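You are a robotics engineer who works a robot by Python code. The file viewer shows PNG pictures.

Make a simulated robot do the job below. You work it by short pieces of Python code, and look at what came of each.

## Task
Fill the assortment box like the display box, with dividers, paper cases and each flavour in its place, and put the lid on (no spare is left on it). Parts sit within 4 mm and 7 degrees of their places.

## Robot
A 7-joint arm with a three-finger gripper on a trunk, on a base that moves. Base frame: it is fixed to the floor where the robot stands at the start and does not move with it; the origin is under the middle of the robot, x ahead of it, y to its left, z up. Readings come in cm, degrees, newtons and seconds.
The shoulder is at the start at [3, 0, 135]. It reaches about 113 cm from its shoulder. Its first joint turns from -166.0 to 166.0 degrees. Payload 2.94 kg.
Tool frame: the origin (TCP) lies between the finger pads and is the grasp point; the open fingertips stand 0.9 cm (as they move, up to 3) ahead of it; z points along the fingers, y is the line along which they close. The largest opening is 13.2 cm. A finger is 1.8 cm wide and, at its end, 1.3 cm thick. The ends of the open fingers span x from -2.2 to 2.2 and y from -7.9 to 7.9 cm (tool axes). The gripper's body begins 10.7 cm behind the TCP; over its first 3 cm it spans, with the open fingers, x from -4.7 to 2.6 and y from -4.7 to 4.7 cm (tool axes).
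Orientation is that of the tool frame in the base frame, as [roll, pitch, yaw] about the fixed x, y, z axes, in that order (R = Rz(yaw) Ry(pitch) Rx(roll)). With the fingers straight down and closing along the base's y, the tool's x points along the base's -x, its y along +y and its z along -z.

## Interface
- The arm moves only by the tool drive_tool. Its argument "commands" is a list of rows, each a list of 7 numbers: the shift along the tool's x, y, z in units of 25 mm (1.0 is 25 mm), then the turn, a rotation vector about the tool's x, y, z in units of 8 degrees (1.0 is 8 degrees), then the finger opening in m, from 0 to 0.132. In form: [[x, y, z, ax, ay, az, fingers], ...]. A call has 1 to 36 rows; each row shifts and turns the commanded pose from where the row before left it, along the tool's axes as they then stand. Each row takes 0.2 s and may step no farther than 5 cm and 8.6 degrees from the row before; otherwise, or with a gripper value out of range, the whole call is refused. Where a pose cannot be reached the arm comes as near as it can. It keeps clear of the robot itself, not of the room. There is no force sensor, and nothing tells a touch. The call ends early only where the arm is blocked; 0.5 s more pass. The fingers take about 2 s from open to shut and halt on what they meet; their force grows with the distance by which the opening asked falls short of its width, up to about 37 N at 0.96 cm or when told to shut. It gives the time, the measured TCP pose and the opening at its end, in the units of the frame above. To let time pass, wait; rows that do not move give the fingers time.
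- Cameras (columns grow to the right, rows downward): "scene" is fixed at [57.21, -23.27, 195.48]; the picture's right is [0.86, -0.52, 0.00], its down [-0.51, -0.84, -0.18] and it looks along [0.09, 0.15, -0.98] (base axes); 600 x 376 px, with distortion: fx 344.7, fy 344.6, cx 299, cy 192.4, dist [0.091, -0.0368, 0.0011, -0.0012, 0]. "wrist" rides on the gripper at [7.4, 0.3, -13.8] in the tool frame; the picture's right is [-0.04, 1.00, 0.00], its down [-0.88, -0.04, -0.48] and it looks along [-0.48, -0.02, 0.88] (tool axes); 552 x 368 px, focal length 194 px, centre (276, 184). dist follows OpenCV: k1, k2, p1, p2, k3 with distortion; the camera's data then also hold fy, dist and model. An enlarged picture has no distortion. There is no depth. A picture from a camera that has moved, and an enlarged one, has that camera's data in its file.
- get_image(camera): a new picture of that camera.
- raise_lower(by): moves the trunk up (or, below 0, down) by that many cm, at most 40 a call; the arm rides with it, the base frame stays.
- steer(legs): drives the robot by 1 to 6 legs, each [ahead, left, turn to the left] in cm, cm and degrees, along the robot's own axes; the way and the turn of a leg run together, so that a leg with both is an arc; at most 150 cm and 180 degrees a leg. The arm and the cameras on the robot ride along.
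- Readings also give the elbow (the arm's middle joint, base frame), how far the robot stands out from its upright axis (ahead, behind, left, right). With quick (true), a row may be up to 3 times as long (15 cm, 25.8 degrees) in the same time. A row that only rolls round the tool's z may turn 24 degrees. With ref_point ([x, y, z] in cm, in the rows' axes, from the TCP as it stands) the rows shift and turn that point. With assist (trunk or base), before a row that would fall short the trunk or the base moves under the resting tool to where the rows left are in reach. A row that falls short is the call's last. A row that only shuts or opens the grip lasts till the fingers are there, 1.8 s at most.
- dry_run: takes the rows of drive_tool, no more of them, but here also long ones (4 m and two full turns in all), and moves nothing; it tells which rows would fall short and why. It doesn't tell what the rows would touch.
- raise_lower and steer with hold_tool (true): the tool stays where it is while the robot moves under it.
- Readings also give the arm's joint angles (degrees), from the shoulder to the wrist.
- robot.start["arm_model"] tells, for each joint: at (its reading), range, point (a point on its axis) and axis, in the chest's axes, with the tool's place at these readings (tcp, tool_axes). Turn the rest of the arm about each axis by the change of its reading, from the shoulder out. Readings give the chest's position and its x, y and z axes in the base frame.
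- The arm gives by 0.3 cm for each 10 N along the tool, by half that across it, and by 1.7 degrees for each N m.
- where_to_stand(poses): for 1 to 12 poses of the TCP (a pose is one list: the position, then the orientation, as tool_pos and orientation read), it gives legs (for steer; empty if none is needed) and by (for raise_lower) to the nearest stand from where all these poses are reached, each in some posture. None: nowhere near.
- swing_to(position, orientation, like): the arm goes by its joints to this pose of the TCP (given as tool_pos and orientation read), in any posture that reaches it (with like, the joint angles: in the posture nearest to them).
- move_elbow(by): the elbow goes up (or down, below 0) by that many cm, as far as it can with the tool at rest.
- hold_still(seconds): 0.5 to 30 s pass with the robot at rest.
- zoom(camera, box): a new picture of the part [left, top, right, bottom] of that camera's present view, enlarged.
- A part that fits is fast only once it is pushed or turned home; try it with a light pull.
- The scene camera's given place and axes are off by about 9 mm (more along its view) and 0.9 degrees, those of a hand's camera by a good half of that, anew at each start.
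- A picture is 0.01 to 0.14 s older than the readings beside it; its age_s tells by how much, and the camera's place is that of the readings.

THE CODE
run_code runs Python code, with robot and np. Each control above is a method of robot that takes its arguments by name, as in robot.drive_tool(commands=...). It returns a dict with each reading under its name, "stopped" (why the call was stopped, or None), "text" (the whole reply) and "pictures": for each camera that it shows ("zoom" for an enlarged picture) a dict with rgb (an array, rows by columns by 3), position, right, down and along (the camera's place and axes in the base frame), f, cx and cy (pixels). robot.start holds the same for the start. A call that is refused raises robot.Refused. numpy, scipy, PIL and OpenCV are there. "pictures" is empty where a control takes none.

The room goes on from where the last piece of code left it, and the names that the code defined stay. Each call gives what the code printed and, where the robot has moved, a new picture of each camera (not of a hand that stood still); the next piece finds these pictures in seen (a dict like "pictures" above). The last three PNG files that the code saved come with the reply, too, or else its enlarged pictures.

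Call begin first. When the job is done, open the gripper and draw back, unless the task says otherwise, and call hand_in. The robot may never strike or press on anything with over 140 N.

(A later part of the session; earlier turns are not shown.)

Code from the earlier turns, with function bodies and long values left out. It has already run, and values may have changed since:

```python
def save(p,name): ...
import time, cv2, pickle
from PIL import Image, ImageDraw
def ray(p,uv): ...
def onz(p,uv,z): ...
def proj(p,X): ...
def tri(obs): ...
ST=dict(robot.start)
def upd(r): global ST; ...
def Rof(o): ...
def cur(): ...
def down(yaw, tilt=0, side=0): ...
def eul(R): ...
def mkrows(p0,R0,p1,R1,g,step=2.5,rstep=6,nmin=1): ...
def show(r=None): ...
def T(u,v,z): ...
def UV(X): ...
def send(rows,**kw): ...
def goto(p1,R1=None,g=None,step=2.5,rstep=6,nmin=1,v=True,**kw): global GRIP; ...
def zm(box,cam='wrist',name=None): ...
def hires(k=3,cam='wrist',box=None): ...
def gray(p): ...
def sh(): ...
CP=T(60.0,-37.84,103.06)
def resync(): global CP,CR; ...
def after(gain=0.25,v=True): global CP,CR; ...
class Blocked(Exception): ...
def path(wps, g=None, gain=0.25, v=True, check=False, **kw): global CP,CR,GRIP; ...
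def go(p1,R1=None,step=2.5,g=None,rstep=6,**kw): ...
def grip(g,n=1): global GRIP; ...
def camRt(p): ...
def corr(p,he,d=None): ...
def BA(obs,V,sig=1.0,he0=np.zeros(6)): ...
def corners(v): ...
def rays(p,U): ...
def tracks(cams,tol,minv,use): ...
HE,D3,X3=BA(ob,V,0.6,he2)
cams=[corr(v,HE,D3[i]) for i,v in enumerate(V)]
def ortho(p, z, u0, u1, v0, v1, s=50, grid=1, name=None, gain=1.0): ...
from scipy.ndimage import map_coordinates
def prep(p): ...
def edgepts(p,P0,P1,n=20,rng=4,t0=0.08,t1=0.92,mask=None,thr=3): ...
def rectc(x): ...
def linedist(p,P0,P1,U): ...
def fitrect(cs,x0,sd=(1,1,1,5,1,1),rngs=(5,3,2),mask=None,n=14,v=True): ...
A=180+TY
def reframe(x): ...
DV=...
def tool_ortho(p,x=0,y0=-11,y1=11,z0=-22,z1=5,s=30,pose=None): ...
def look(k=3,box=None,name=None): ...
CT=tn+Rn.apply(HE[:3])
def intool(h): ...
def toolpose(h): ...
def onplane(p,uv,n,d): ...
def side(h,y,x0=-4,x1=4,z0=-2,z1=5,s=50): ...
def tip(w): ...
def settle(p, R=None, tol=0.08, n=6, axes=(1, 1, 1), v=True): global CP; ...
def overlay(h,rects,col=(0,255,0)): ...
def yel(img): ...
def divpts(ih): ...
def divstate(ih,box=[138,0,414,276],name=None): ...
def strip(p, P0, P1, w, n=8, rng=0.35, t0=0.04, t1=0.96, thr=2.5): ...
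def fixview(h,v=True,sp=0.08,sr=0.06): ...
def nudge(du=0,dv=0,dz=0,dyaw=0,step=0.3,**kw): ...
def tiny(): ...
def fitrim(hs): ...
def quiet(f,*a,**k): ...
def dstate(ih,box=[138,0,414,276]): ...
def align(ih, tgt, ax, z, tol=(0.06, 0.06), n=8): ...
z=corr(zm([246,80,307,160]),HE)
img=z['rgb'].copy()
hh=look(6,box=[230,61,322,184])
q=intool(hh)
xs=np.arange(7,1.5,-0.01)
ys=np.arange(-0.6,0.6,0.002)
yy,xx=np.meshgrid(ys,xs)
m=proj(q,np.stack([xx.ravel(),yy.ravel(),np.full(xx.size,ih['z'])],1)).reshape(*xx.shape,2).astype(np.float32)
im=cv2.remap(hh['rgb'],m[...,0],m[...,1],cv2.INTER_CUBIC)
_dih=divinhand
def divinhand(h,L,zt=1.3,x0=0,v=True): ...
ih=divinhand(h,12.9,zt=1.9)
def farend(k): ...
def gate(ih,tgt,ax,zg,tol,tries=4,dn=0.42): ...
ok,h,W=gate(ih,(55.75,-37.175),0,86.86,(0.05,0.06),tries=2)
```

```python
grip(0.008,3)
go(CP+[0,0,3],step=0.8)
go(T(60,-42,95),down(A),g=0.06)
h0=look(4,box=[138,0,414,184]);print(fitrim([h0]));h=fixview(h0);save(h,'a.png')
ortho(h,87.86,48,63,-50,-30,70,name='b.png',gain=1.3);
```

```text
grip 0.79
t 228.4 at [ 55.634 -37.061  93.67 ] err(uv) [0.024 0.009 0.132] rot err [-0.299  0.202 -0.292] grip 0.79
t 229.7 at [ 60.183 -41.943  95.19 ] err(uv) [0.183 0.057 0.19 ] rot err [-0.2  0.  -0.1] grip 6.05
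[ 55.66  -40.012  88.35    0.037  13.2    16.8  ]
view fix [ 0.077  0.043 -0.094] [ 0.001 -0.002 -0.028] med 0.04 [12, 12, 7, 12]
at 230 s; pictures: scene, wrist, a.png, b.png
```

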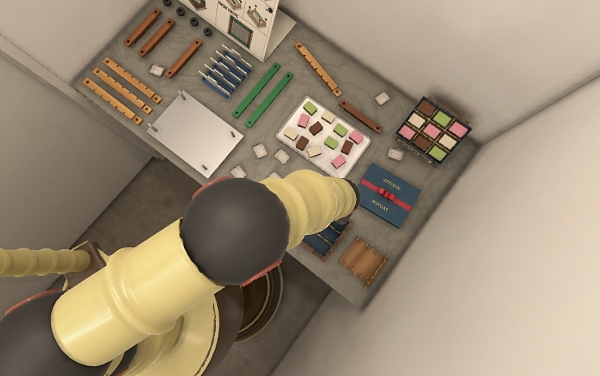

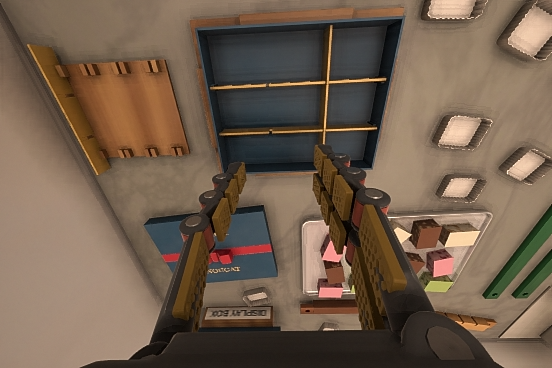

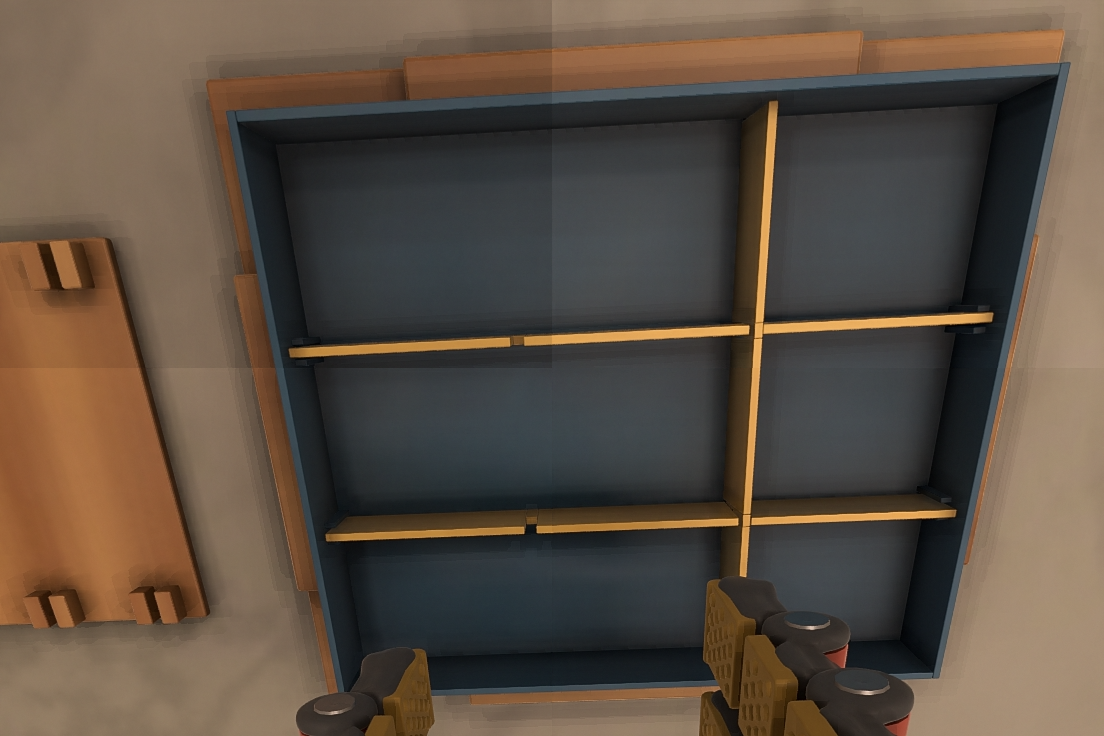

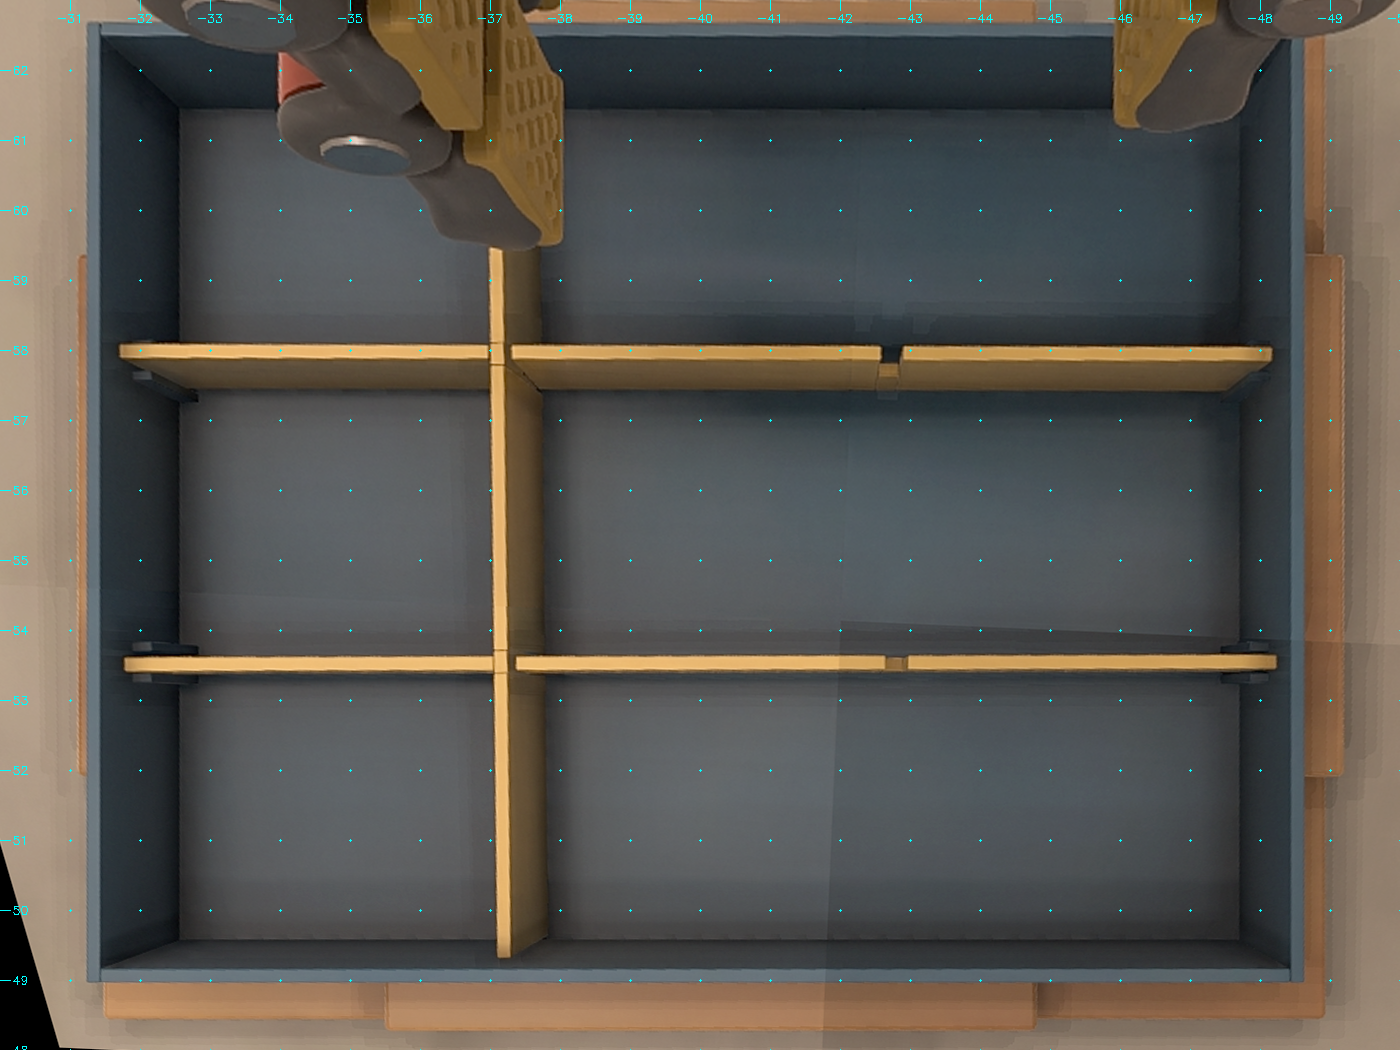

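```python
R9=down(A,0,9);ax9=-R9.apply([0,0,1]);G=T(55.71,-63.9,85.9)+ax9*3.53
print(UV(G),'body corner',UV(G+R9.apply([0,-4.7,-10.3])),'wrist',UV(G+R9.apply([0,-4.7,-27])))
go(T(55.71,-55,96),R9,check=True,g=0.015)
go(G+ax9*5,check=True,step=1.5)
go(G+ax9*1.5,check=True,step=0.7)
h=look(4,box=[138,30,414,306]);
Image.fromarray(overlay(h,DV[3:])).save('a.png');show()
```

```text
[ 55.71  -63.348  89.387] body corner [ 55.71  -66.379 100.295] wrist [ 55.71  -63.766 116.789]
t 232.0 at [ 55.775 -55.188  95.87 ] err(uv) [ 0.065 -0.188 -0.13 ] rot err [0.2 0.1 0.1] grip 1.47
t 233.8 at [ 55.775 -62.469  94.08 ] err(uv) [ 0.065  0.097 -0.245] rot err [ 0.25   0.175 -0.025] grip 1.47
t 235.4 at [ 55.669 -63.209  90.78 ] err(uv) [-0.041 -0.096 -0.088] rot err [ 0.088  0.031 -0.019] grip 1.47
t 235.4 pos [74.28, -39.71, 90.78] ori [-171.2, -0.1, -159.5] grip 1.47 q [19.1, 31.5, 47.0, 78.9, -22.6, 18.0, -18.2] elbow [53.7, -29.36, 154.13] trunk [-41.3, 12.7]
at 235 s; pictures: scene, wrist, a.png
```

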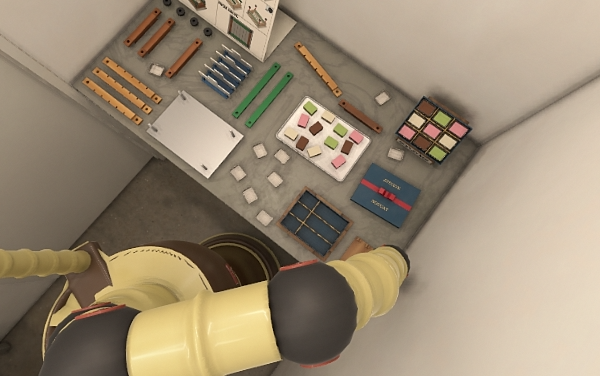

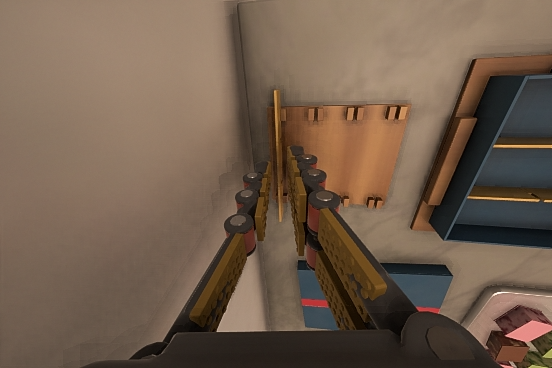

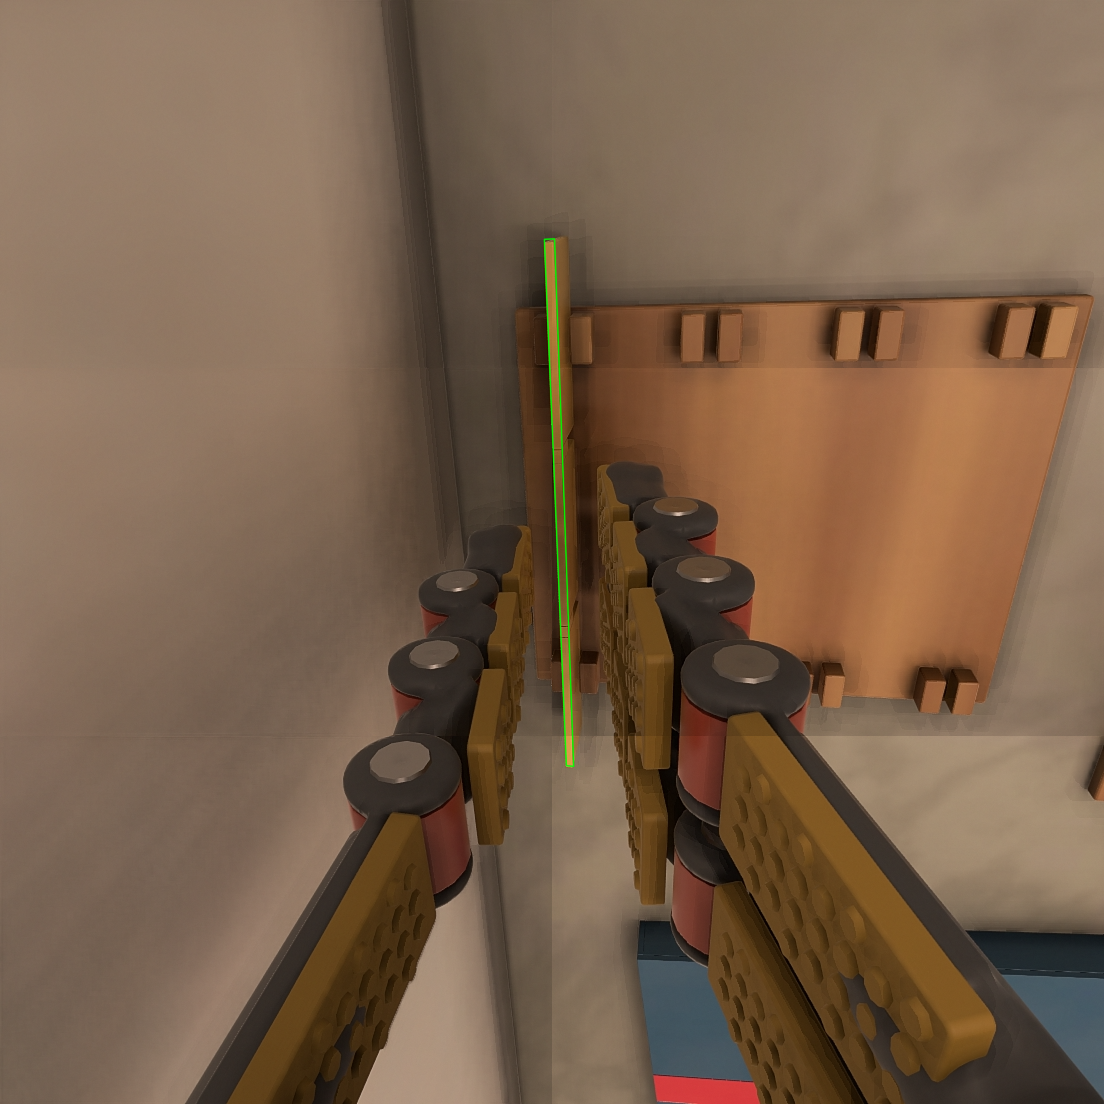

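```python
go(G,step=0.5);settle(G,tol=0.1,n=4)
grip(0.0,3)
h=look(4,box=[138,0,414,276]);divinhand(h,12.9,zt=1.9)
go(G+ax9*1.6,step=0.3)
go(G+ax9*5,step=1.2)
go(T(55.75,-54,94.6),down(A),step=1.5,rstep=2,check=True)
go(T(55.75,-42.78,94.6),down(A),step=2,check=True)
go(T(55.75,-42.78,92.8),step=0.7)
h=look(4,box=[138,0,414,276]);print(fitrim([h]));ih=divinhand(h,12.9,zt=1.87)
h,W=divstate(ih,name='a.png')
save(look(6,box=[230,61,322,184]),'b.png')
```

```text
t 236.6 at [ 55.764 -63.383  89.41 ] err(uv) [ 0.054 -0.035  0.023] rot err [-0.034  0.023  0.086] grip 1.47
settled [ 55.764 -63.383  89.41 ] after 0
grip 0.18
in hand {'xc': -0.15, 'y': -0.02, 'k': 0.0, 'z': 1.972, 'L': 12.9}
t 239.8 at [ 55.711 -63.182  91.05 ] err(uv) [ 0.001 -0.084  0.083] rot err [0.174 0.018 0.064] grip 0.18
t 240.9 at [ 55.658 -62.553  94.56 ] err(uv) [-0.052  0.012  0.235] rot err [0.131 0.013 0.048] grip 0.18
t 242.5 at [ 55.747 -53.864  94.71 ] err(uv) [-0.003  0.136  0.11 ] rot err [-0.   0.1  0. ] grip 0.15
t 244.7 at [ 55.761 -42.948  94.4  ] err(uv) [ 0.011 -0.168 -0.2  ] rot err [-0.   0.1  0. ] grip 0.15
t 245.7 at [ 55.728 -42.807  92.68 ] err(uv) [-0.022 -0.027 -0.12 ] rot err [-0.     0.075  0.   ] grip 0.15
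[ 55.696 -39.973  88.35   -0.068  13.2    16.8  ]
in hand {'xc': -0.031, 'y': -0.022, 'k': -0.001, 'z': 1.839, 'L': 12.9}
view fix [ 0.068 -0.005 -0.157] [-0.018 -0.014  0.07 ] med 0.08 [12, 10, 5, 12]
tool(vis) [ 55.835 -42.825  92.665] read [ 55.728 -42.807  92.68 ] cmd [ 55.744 -42.787  92.77 ] 
 bottom ends [ 49.408 -42.854  88.84 ] [ 62.308 -42.838  88.813]
at 246 s; pictures: scene, wrist, a.png, b.png
```

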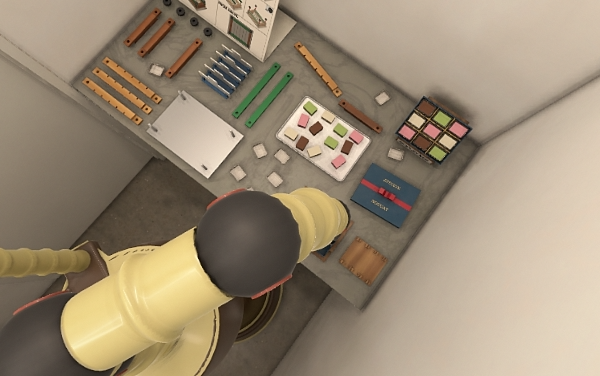

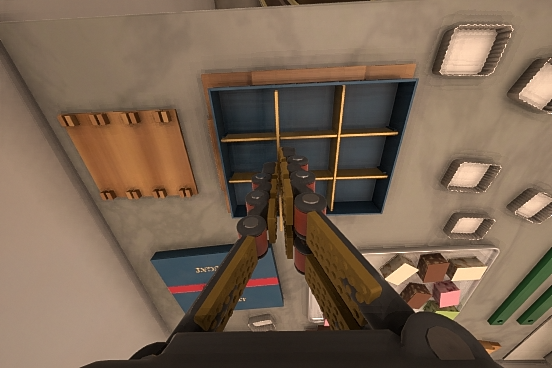

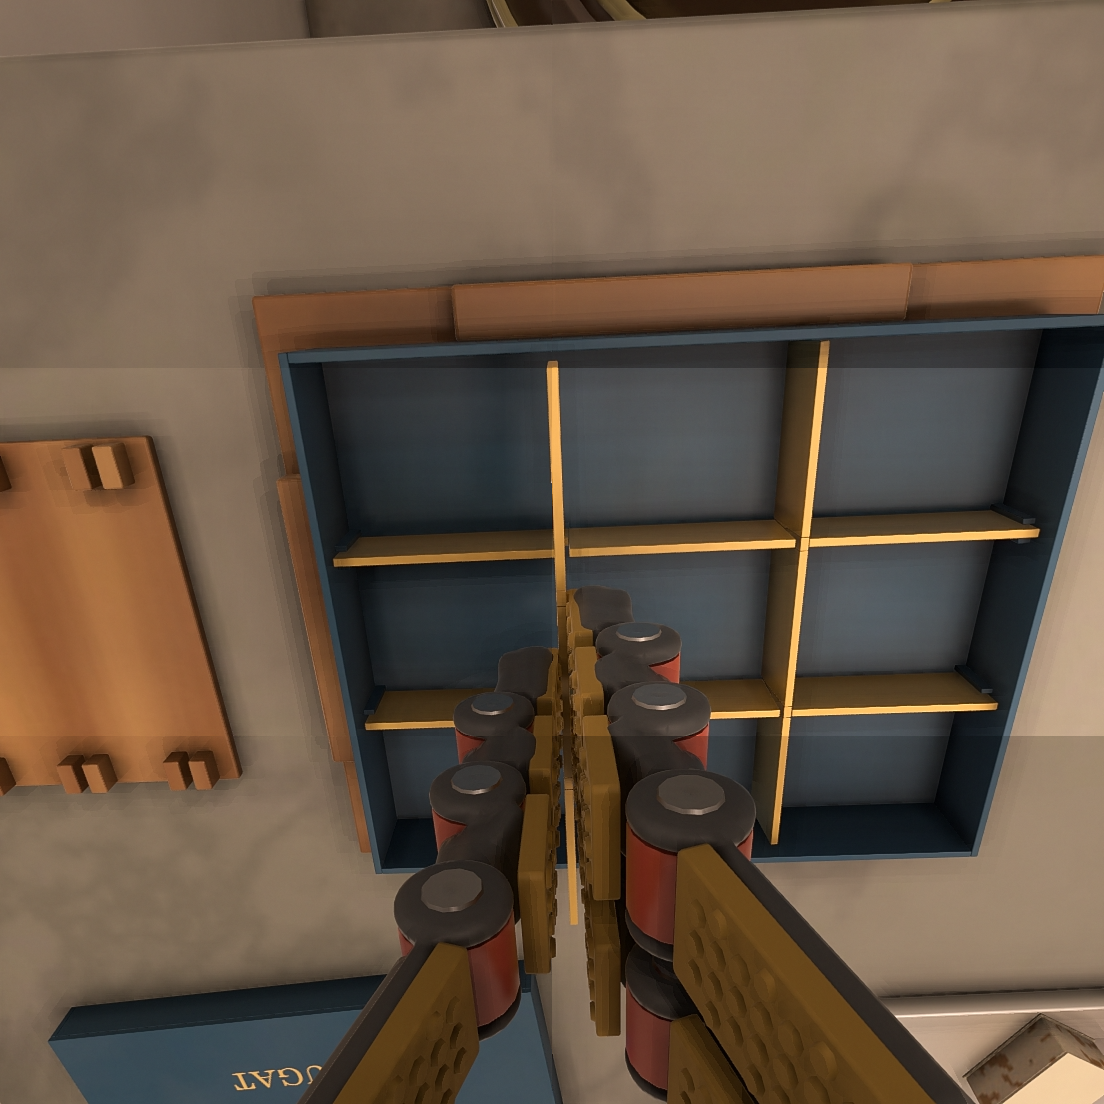

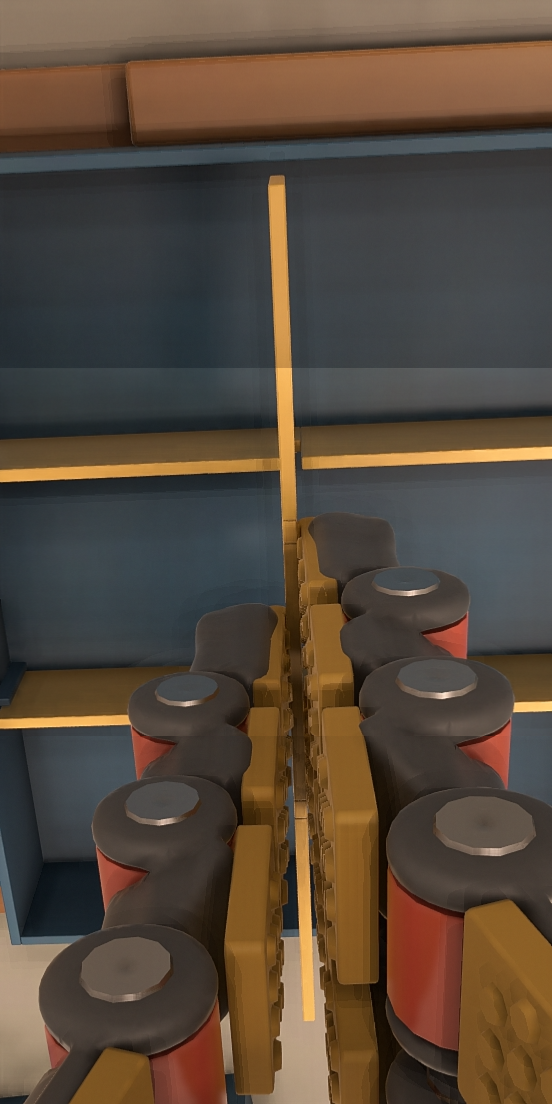

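```python
tg=(55.75,-42.775)
ok,h,W=gate(ih,tg,0,88.35,(0.12,0.045));print(ok)
if ok: ok,h,W=gate(ih,tg,0,87.86,(0.055,0.07));print(ok)
if ok: ok,h,W=gate(ih,tg,0,86.86,(0.05,0.06),tries=2);print(ok)
save(h,'a.png')
```

```text
e [ 0.109 -0.07   0.308] yaw 0.07 lat 0.078 z ends [88.841 88.815]
  e [ 0.069 -0.013  0.099] yaw 0.05 lat 0.018 z ends [88.634 88.604]
  e [0.044 0.054 0.004] yaw 0.06 lat 0.060 z ends [88.538 88.509]
 after step [ 49.377 -42.731  88.097] [ 62.277 -42.719  88.075] far end moved 0.001
True
  e [0.077 0.05  0.056] yaw 0.05 lat 0.056 z ends [88.097 88.075]
  e [ 0.017 -0.043  0.014] yaw 0.07 lat 0.051 z ends [88.056 88.033]
 after step [ 49.309 -42.789  87.635] [ 62.209 -42.782  87.604] far end moved 0.001
True
  e [ 0.009 -0.01   0.59 ] yaw 0.03 lat 0.014 z ends [87.636 87.604]
  e [-0.046  0.084  0.01 ] yaw 0.05 lat 0.089 z ends [87.055 87.026]
  e [-0.046  0.09   0.033] yaw 0.06 lat 0.097 z ends [87.068 87.059]
  e [ 0.004  0.025 -0.012] yaw 0.06 lat 0.032 z ends [87.033 87.003]
 after step [ 49.347 -42.898  86.598] [ 62.247 -42.886  86.57 ] far end moved 0.001
True
at 251 s; pictures: scene, wrist, a.png
```

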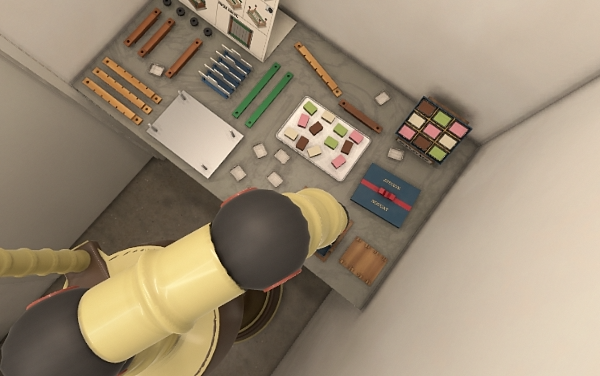

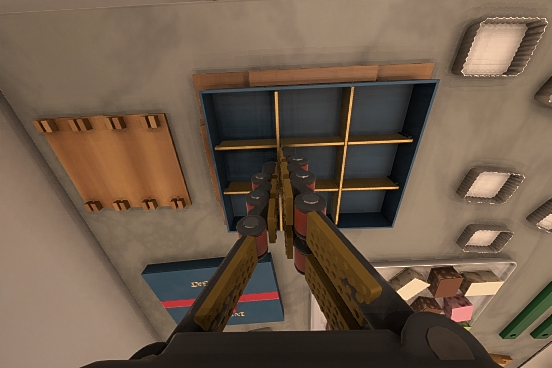

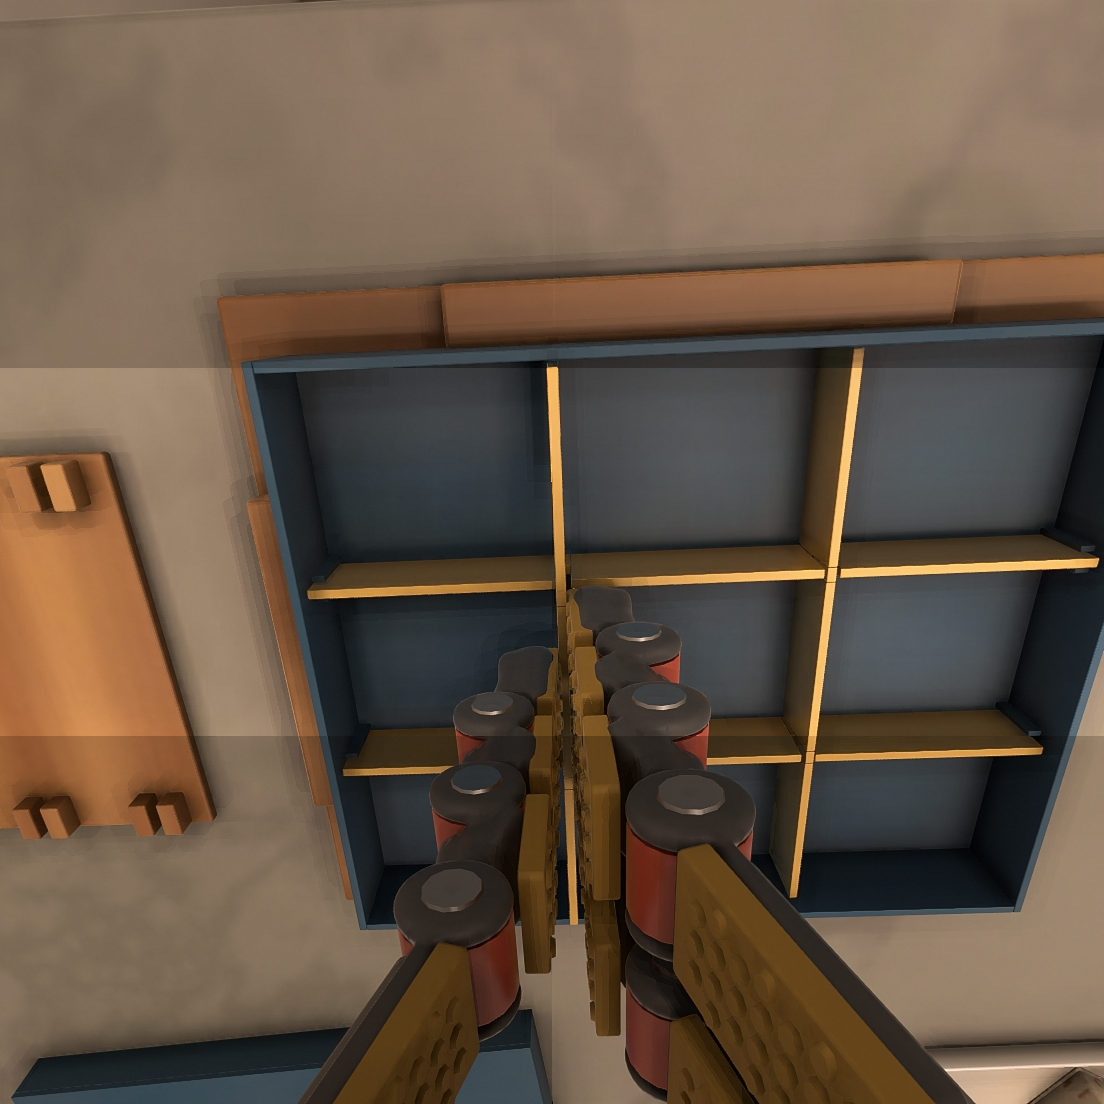

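```python
nudge(0,0.08,-0.05)
grip(0.008,3)
go(CP+[0,0,3],step=0.8)
go(T(62,-40,95),down(A),g=0.09)
h0=look(4,box=[138,0,414,184]);print(fitrim([h0]));h=fixview(h0)
ortho(h,87.86,48,63,-50,-30,70,name='a.png',gain=1.3);
go(T(64,-21,97),down(A,10),check=True)
hc=look(4,box=[138,0,414,276]);save(hc,'b.png')
ortho(hc,86.35,43,68,-33,-10,50,name='c.png');
```

```text
grip 0.79
t 253.5 at [ 55.618 -42.702  93.38 ] err(uv) [ 0.064  0.04  -0.061] rot err [-0.1    0.057 -0.311] grip 0.79
t 255.0 at [ 61.981 -39.989  94.98 ] err(uv) [-0.019  0.011 -0.02 ] rot err [-0.3  0.  -0.1] grip 9.06
[ 55.624 -39.93   88.35   -0.013  13.2    16.8  ]
view fix [ 0.091 -0.045  0.064] [ 0.001 -0.03  -0.014] med 0.04 [0, 11, 10, 12]
t 257.1 at [ 63.803 -21.122  96.94 ] err(uv) [-0.197 -0.122 -0.06 ] rot err [-0.098  0.    -0.183] grip 9.06
at 257 s; pictures: scene, wrist, a.png, b.png, c.png
```

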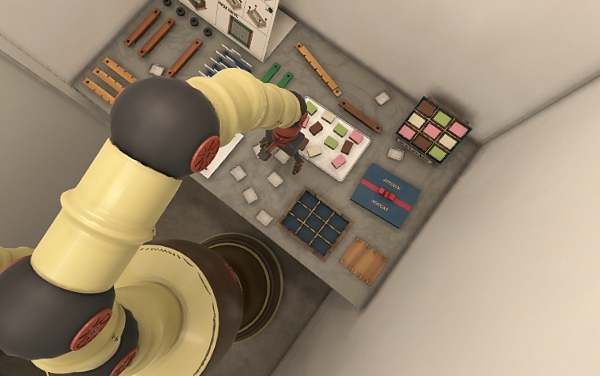

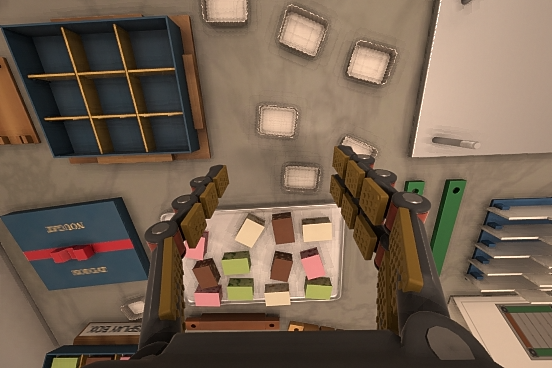

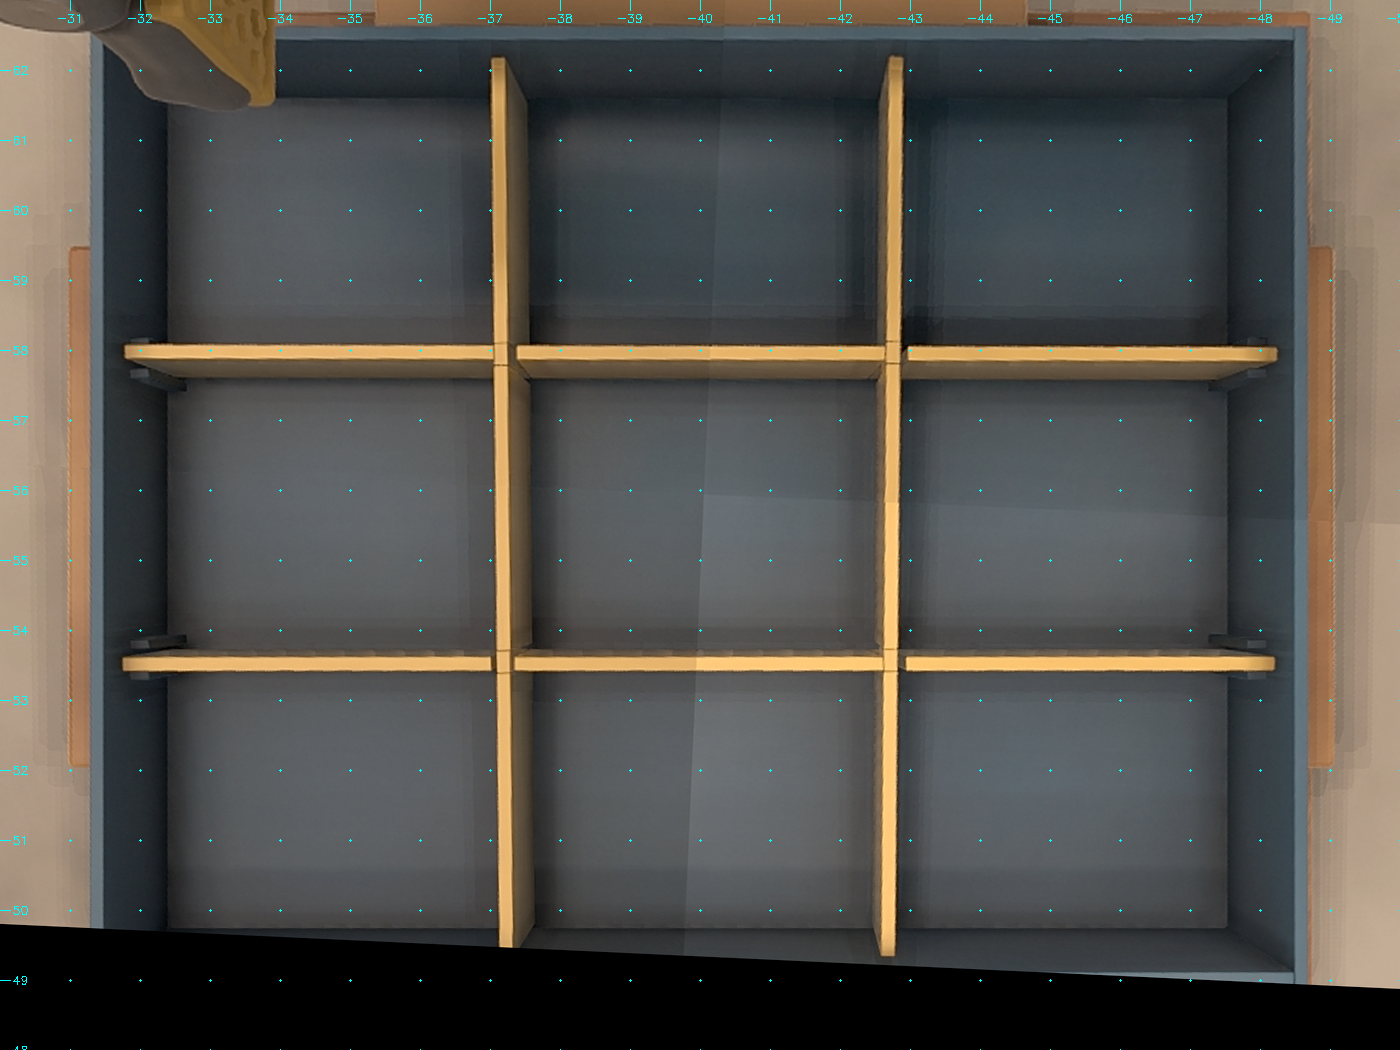

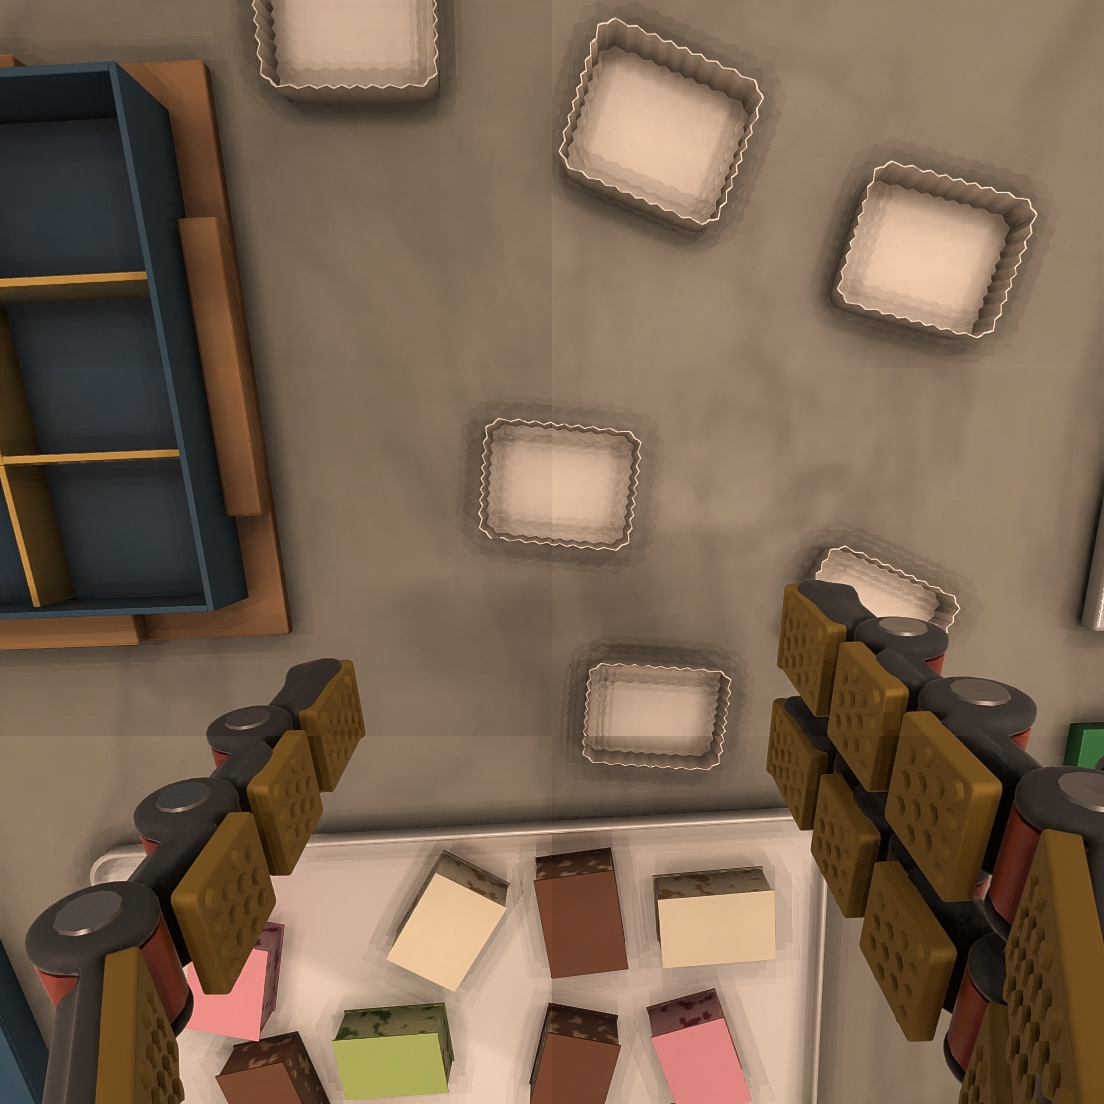

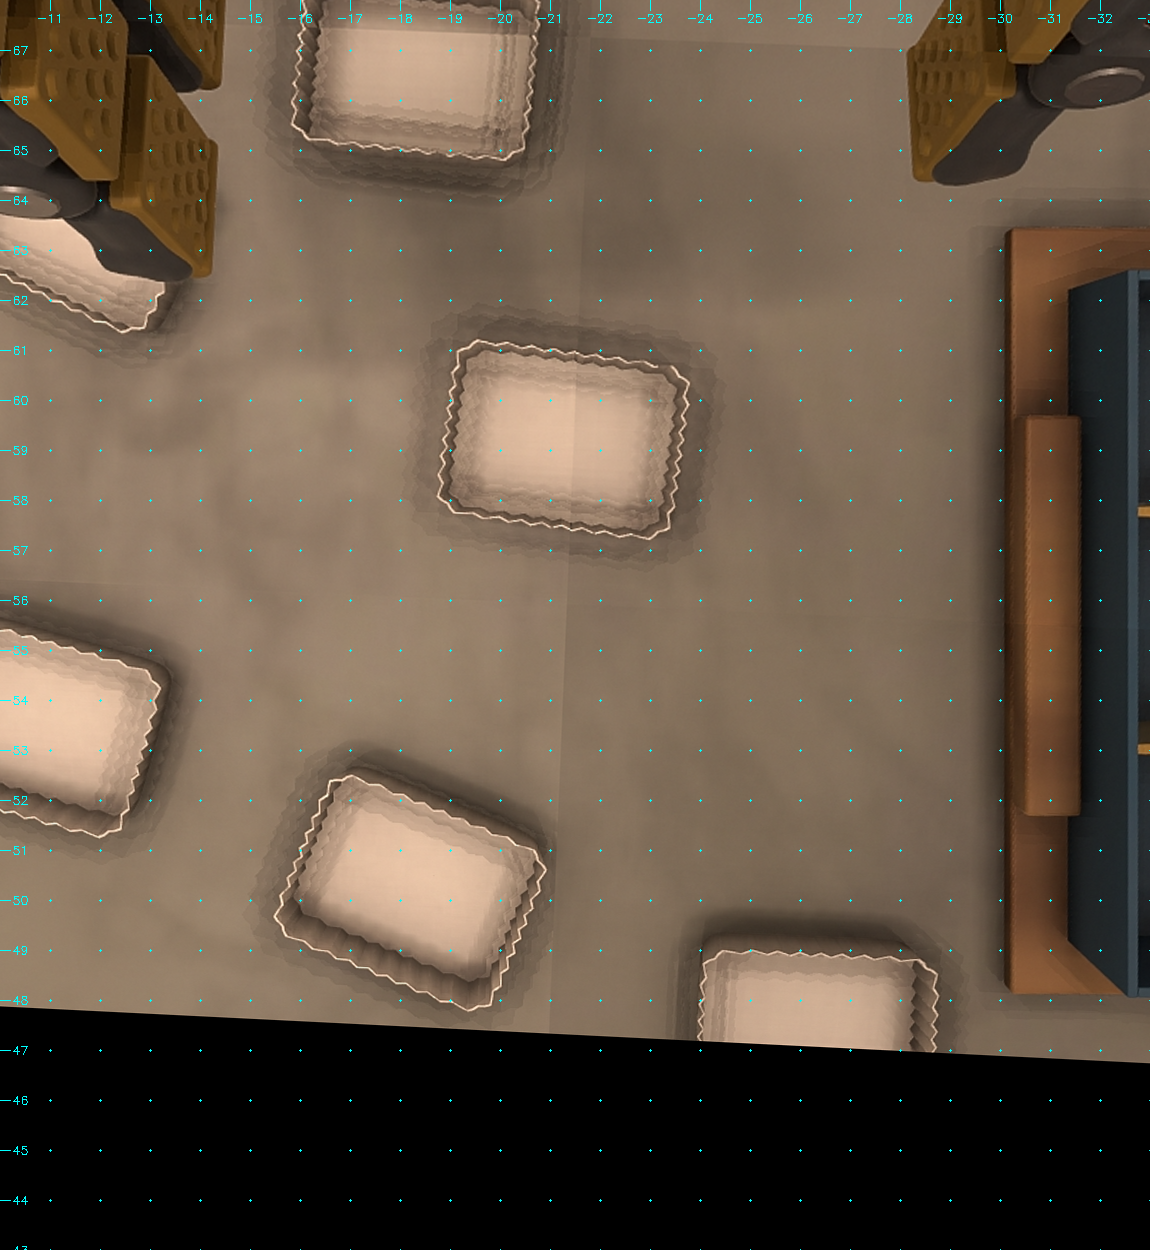

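```python
def warp(p,P):
    m=proj(p,P.reshape(-1,3)).reshape(P.shape[:-1]+(2,)).astype(np.float32)
    return cv2.remap(p['rgb'],m[...,0],m[...,1],cv2.INTER_CUBIC)
def plane_img(p,O,ex,ey,half,s=50):
    g=(np.arange(int(2*half*s))+.5)/s-half;a,b=np.meshgrid(g,g,indexing='ij')
    return warp(p,O+a[...,None]*ex+b[...,None]*ey)   # rows along ex, columns along ey
def ridge(img,k=7):
    g=np.log(cv2.cvtColor(img,cv2.COLOR_RGB2GRAY).astype(np.float32)+10)
    return cv2.morphologyEx(g,cv2.MORPH_TOPHAT,cv2.getStructuringElement(cv2.MORPH_ELLIPSE,(k,k)))
def outline(a,b,ang,la,lb,n=24,m=0.35):
    t=np.linspace(-1,1,n)
    P=np.concatenate([np.stack([np.full(n,s*la/2),t*(lb/2-m)],1) for s in(-1,1)]+[np.stack([t*(la/2-m),np.full(n,s*lb/2)],1) for s in(-1,1)])
    c,s=np.cos(np.radians(ang)),np.sin(np.radians(ang));return np.stack([a+c*P[:,0]-s*P[:,1],b+s*P[:,0]+c*P[:,1]],1)
from scipy.optimize import minimize
def fitcase_img(img,half,s=50,ang0=0,arng=90,prng=1.5,size=(3.5,4.65),free=False):
    r=np.minimum(ridge(img),0.35);r1=cv2.GaussianBlur(r,(0,0),3.0)
    def sc(x,R=r1):
        P=(outline(*x[:3],*(x[3:5] if len(x)>3 else size))+half)*s-.5
        return map_coordinates(R,[P[:,0],P[:,1]],order=1).mean()
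    best=(-1,)
    for ang in np.arange(ang0-arng,ang0+arng+.1,3):
        K=np.zeros((int(6.4*s)|1,)*2,np.float32);c=K.shape[0]//2
        for P in outline(0,0,ang,*size,n=40): K[int(round(c+P[0]*s)),int(round(c+P[1]*s))]=1
        M=cv2.filter2D(r1,-1,K,borderType=cv2.BORDER_CONSTANT);c=int(half*s);w=int(prng*s);M=M[c-w:c+w,c-w:c+w];i,j=np.unravel_index(M.argmax(),M.shape)
        if M[i,j]>best[0]: best=(M[i,j],(i-w)/s,(j-w)/s,ang)
    x=np.array(best[1:]+(tuple(size) if free else()))
    sim=np.vstack([x]+[x+np.eye(len(x))[k]*(1 if k==2 else .04) for k in range(len(x))])
    o=minimize(lambda x:-sc(x),x,method='Nelder-Mead',options=dict(initial_simplex=sim,xatol=2e-3,fatol=1e-6))
    return o.x,-o.fun
def drawcase(img,x,half,s=50,size=(3.5,4.65)):
    img=img.copy()
    for P in (outline(*x[:3],*size,n=8)+half)*s-.5: cv2.circle(img,(int(round(P[1])),int(round(P[0]))),1,(0,255,0),-1)
    return img
eu,ev=T(1,0,0),T(0,1,0)
def fitcase(h,u,v,z=86.35,half=4.5,**k):
    img=plane_img(h,T(u,v,z),eu,ev,half);x,q=fitcase_img(img,half,**k);im=drawcase(img,x,half)[::-1,::-1]
    x=x.copy();x[0]+=u;x[1]+=v;return x,q,im
ims=[]
for (u,v),hs in[((59.2,-21.2),[hc,cams[1],cams[3],cams[4]]),((50.2,-18.2),[hc,cams[1],cams[3],cams[4]]),((53.4,-10.7),[hc,cams[3],cams[4],cams[5]]),((66.7,-18.3),[hc,cams[3],cams[13],cams[4]]),((47.3,-26.3),[cams[1],cams[8],cams[13],cams[5]]),((63.7,-11.3),[cams[1],cams[13],cams[3],cams[5]])]:
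    for h in hs:
        x,q,im=fitcase(h,u,v,free=True,arng=45);print(x,round(q,3))
    ims.append(im)
Image.fromarray(np.concatenate([np.concatenate(ims[:3],1),np.concatenate(ims[3:],1)],0)).save('a.png')
```

```text
[ 59.204 -21.265  -7.758   3.448   4.638] 0.152
[ 59.24  -21.146  -7.634   3.463   4.642] 0.133
[ 59.255 -21.109  -7.482   3.466   4.647] 0.118
[ 59.246 -21.139  -7.862   3.458   4.657] 0.137
[ 50.149 -18.207 -22.339   3.473   4.63 ] 0.13
[ 50.168 -18.097 -22.334   3.466   4.66 ] 0.131
[ 50.16  -18.041 -22.27    3.442   4.645] 0.114
[ 50.161 -18.08  -22.412   3.46    4.657] 0.146
[ 53.466 -10.572 -15.628   3.467   4.655] 0.121
[ 53.492 -10.379 -15.738   3.454   4.622] 0.076
[ 53.481 -10.409 -15.622   3.442   4.659] 0.117
[ 53.507 -10.422 -15.327   3.419   4.672] 0.094
[ 66.726 -18.315  -5.869   3.463   4.644] 0.152
[ 66.781 -18.15   -5.665   3.463   4.643] 0.107
[ 66.785 -18.184  -5.93    3.461   4.658] 0.143
[ 66.784 -18.164  -5.82    3.467   4.644] 0.134
[ 47.195 -26.242  -2.498   3.461   4.656] 0.125
[ 47.183 -26.238  -2.611   3.46    4.652] 0.134
[ 47.171 -26.237  -2.546   3.46    4.651] 0.134
[ 47.14 -27.02   0.     3.5    4.65] 0.0
[ 63.808 -11.279 -25.415   3.458   4.652] 0.14
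[ 63.813 -11.262 -25.377   3.464   4.656] 0.146
[ 63.814 -11.229 -25.446   3.457   4.632] 0.08
[ 63.811 -11.254 -25.421   3.466   4.656] 0.149
at 257 s; pictures: a.png
```

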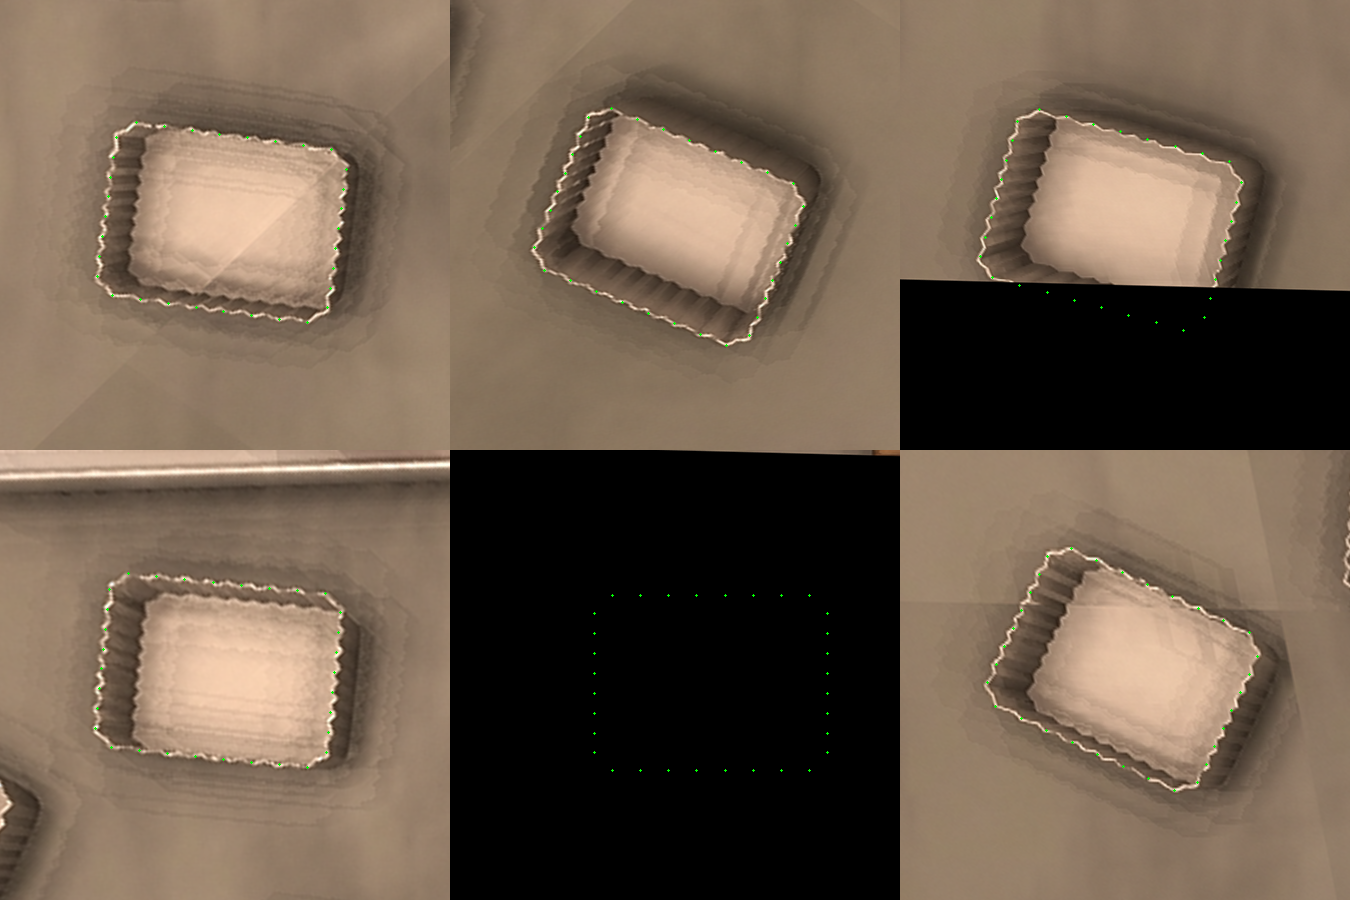

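```python
K={1:(59.24,-21.15,-7.7),2:(50.16,-18.09,-22.3),3:(53.49,-10.42,-15.6),4:(66.78,-18.17,-5.8),5:(47.18,-26.24,-2.5),6:(63.81,-11.26,-25.4)}
def caseinhand(h,z,ang0=90,free=False):
    q=intool(h);img=plane_img(q,np.array([0,0,z]),np.array([1.,0,0]),np.array([0,1.,0]),3.6)
    x,s=fitcase_img(img,3.6,ang0=ang0,arng=12,prng=0.8,size=(3.46,4.65),free=free);return x,s,drawcase(img,x,3.6)
u,v,a=K[1]
go(T(u,v,93),down(A+90+a),rstep=8,check=True,g=0.046)
go(T(u,v,90),step=1)
h=look(4,box=[207,92,345,276]);x,q,im=fitcase(h,u,v,ang0=a,arng=9,prng=0.7);print(x,q)
go(T(u,v,88.69),step=0.5);settle(T(u,v,88.69),tol=0.09,n=5)
h1_=look(6,box=[230,122,322,245]);print(caseinhand(h1_,2.34,free=True)[:2])
grip(0.033,3);upd(robot.hold_still(seconds=0.5));print(ST['grip_width'])
h2_=look(6,box=[230,122,322,245]);x,s,im2=caseinhand(h2_,2.34,free=True);print(x,s)
Image.fromarray(np.concatenate([h1_['rgb'],h2_['rgb']],1)).save('a.png');Image.fromarray(im2).save('b.png')
```

```text
t 259.8 at [ 59.349 -21.442  93.09 ] err(uv) [ 0.109 -0.292  0.09 ] rot err [-0.211 -0.073  0.3  ] grip 4.61
t 261.1 at [ 59.283 -21.247  90.05 ] err(uv) [ 0.043 -0.097  0.05 ] rot err [-0.046  0.031  0.125] grip 4.61
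[ 58.578 -20.418  -6.687] 0.032403189688920975
t 262.2 at [ 59.412 -21.188  88.69 ] err(uv) [ 0.172 -0.038  0.   ] rot err [-0.035  0.024  0.094] grip 4.61
settled [ 59.211 -21.07   88.7  ] after 3
(array([-0.542,  2.483, 86.413,  0.013,  5.606]), np.float64(0.09120240807533264))
grip 3.29
3.29
[-0.542  0.277 77.721  3.624  4.552] 0.05848315358161926
at 265 s; pictures: scene, wrist, a.png, b.png
```

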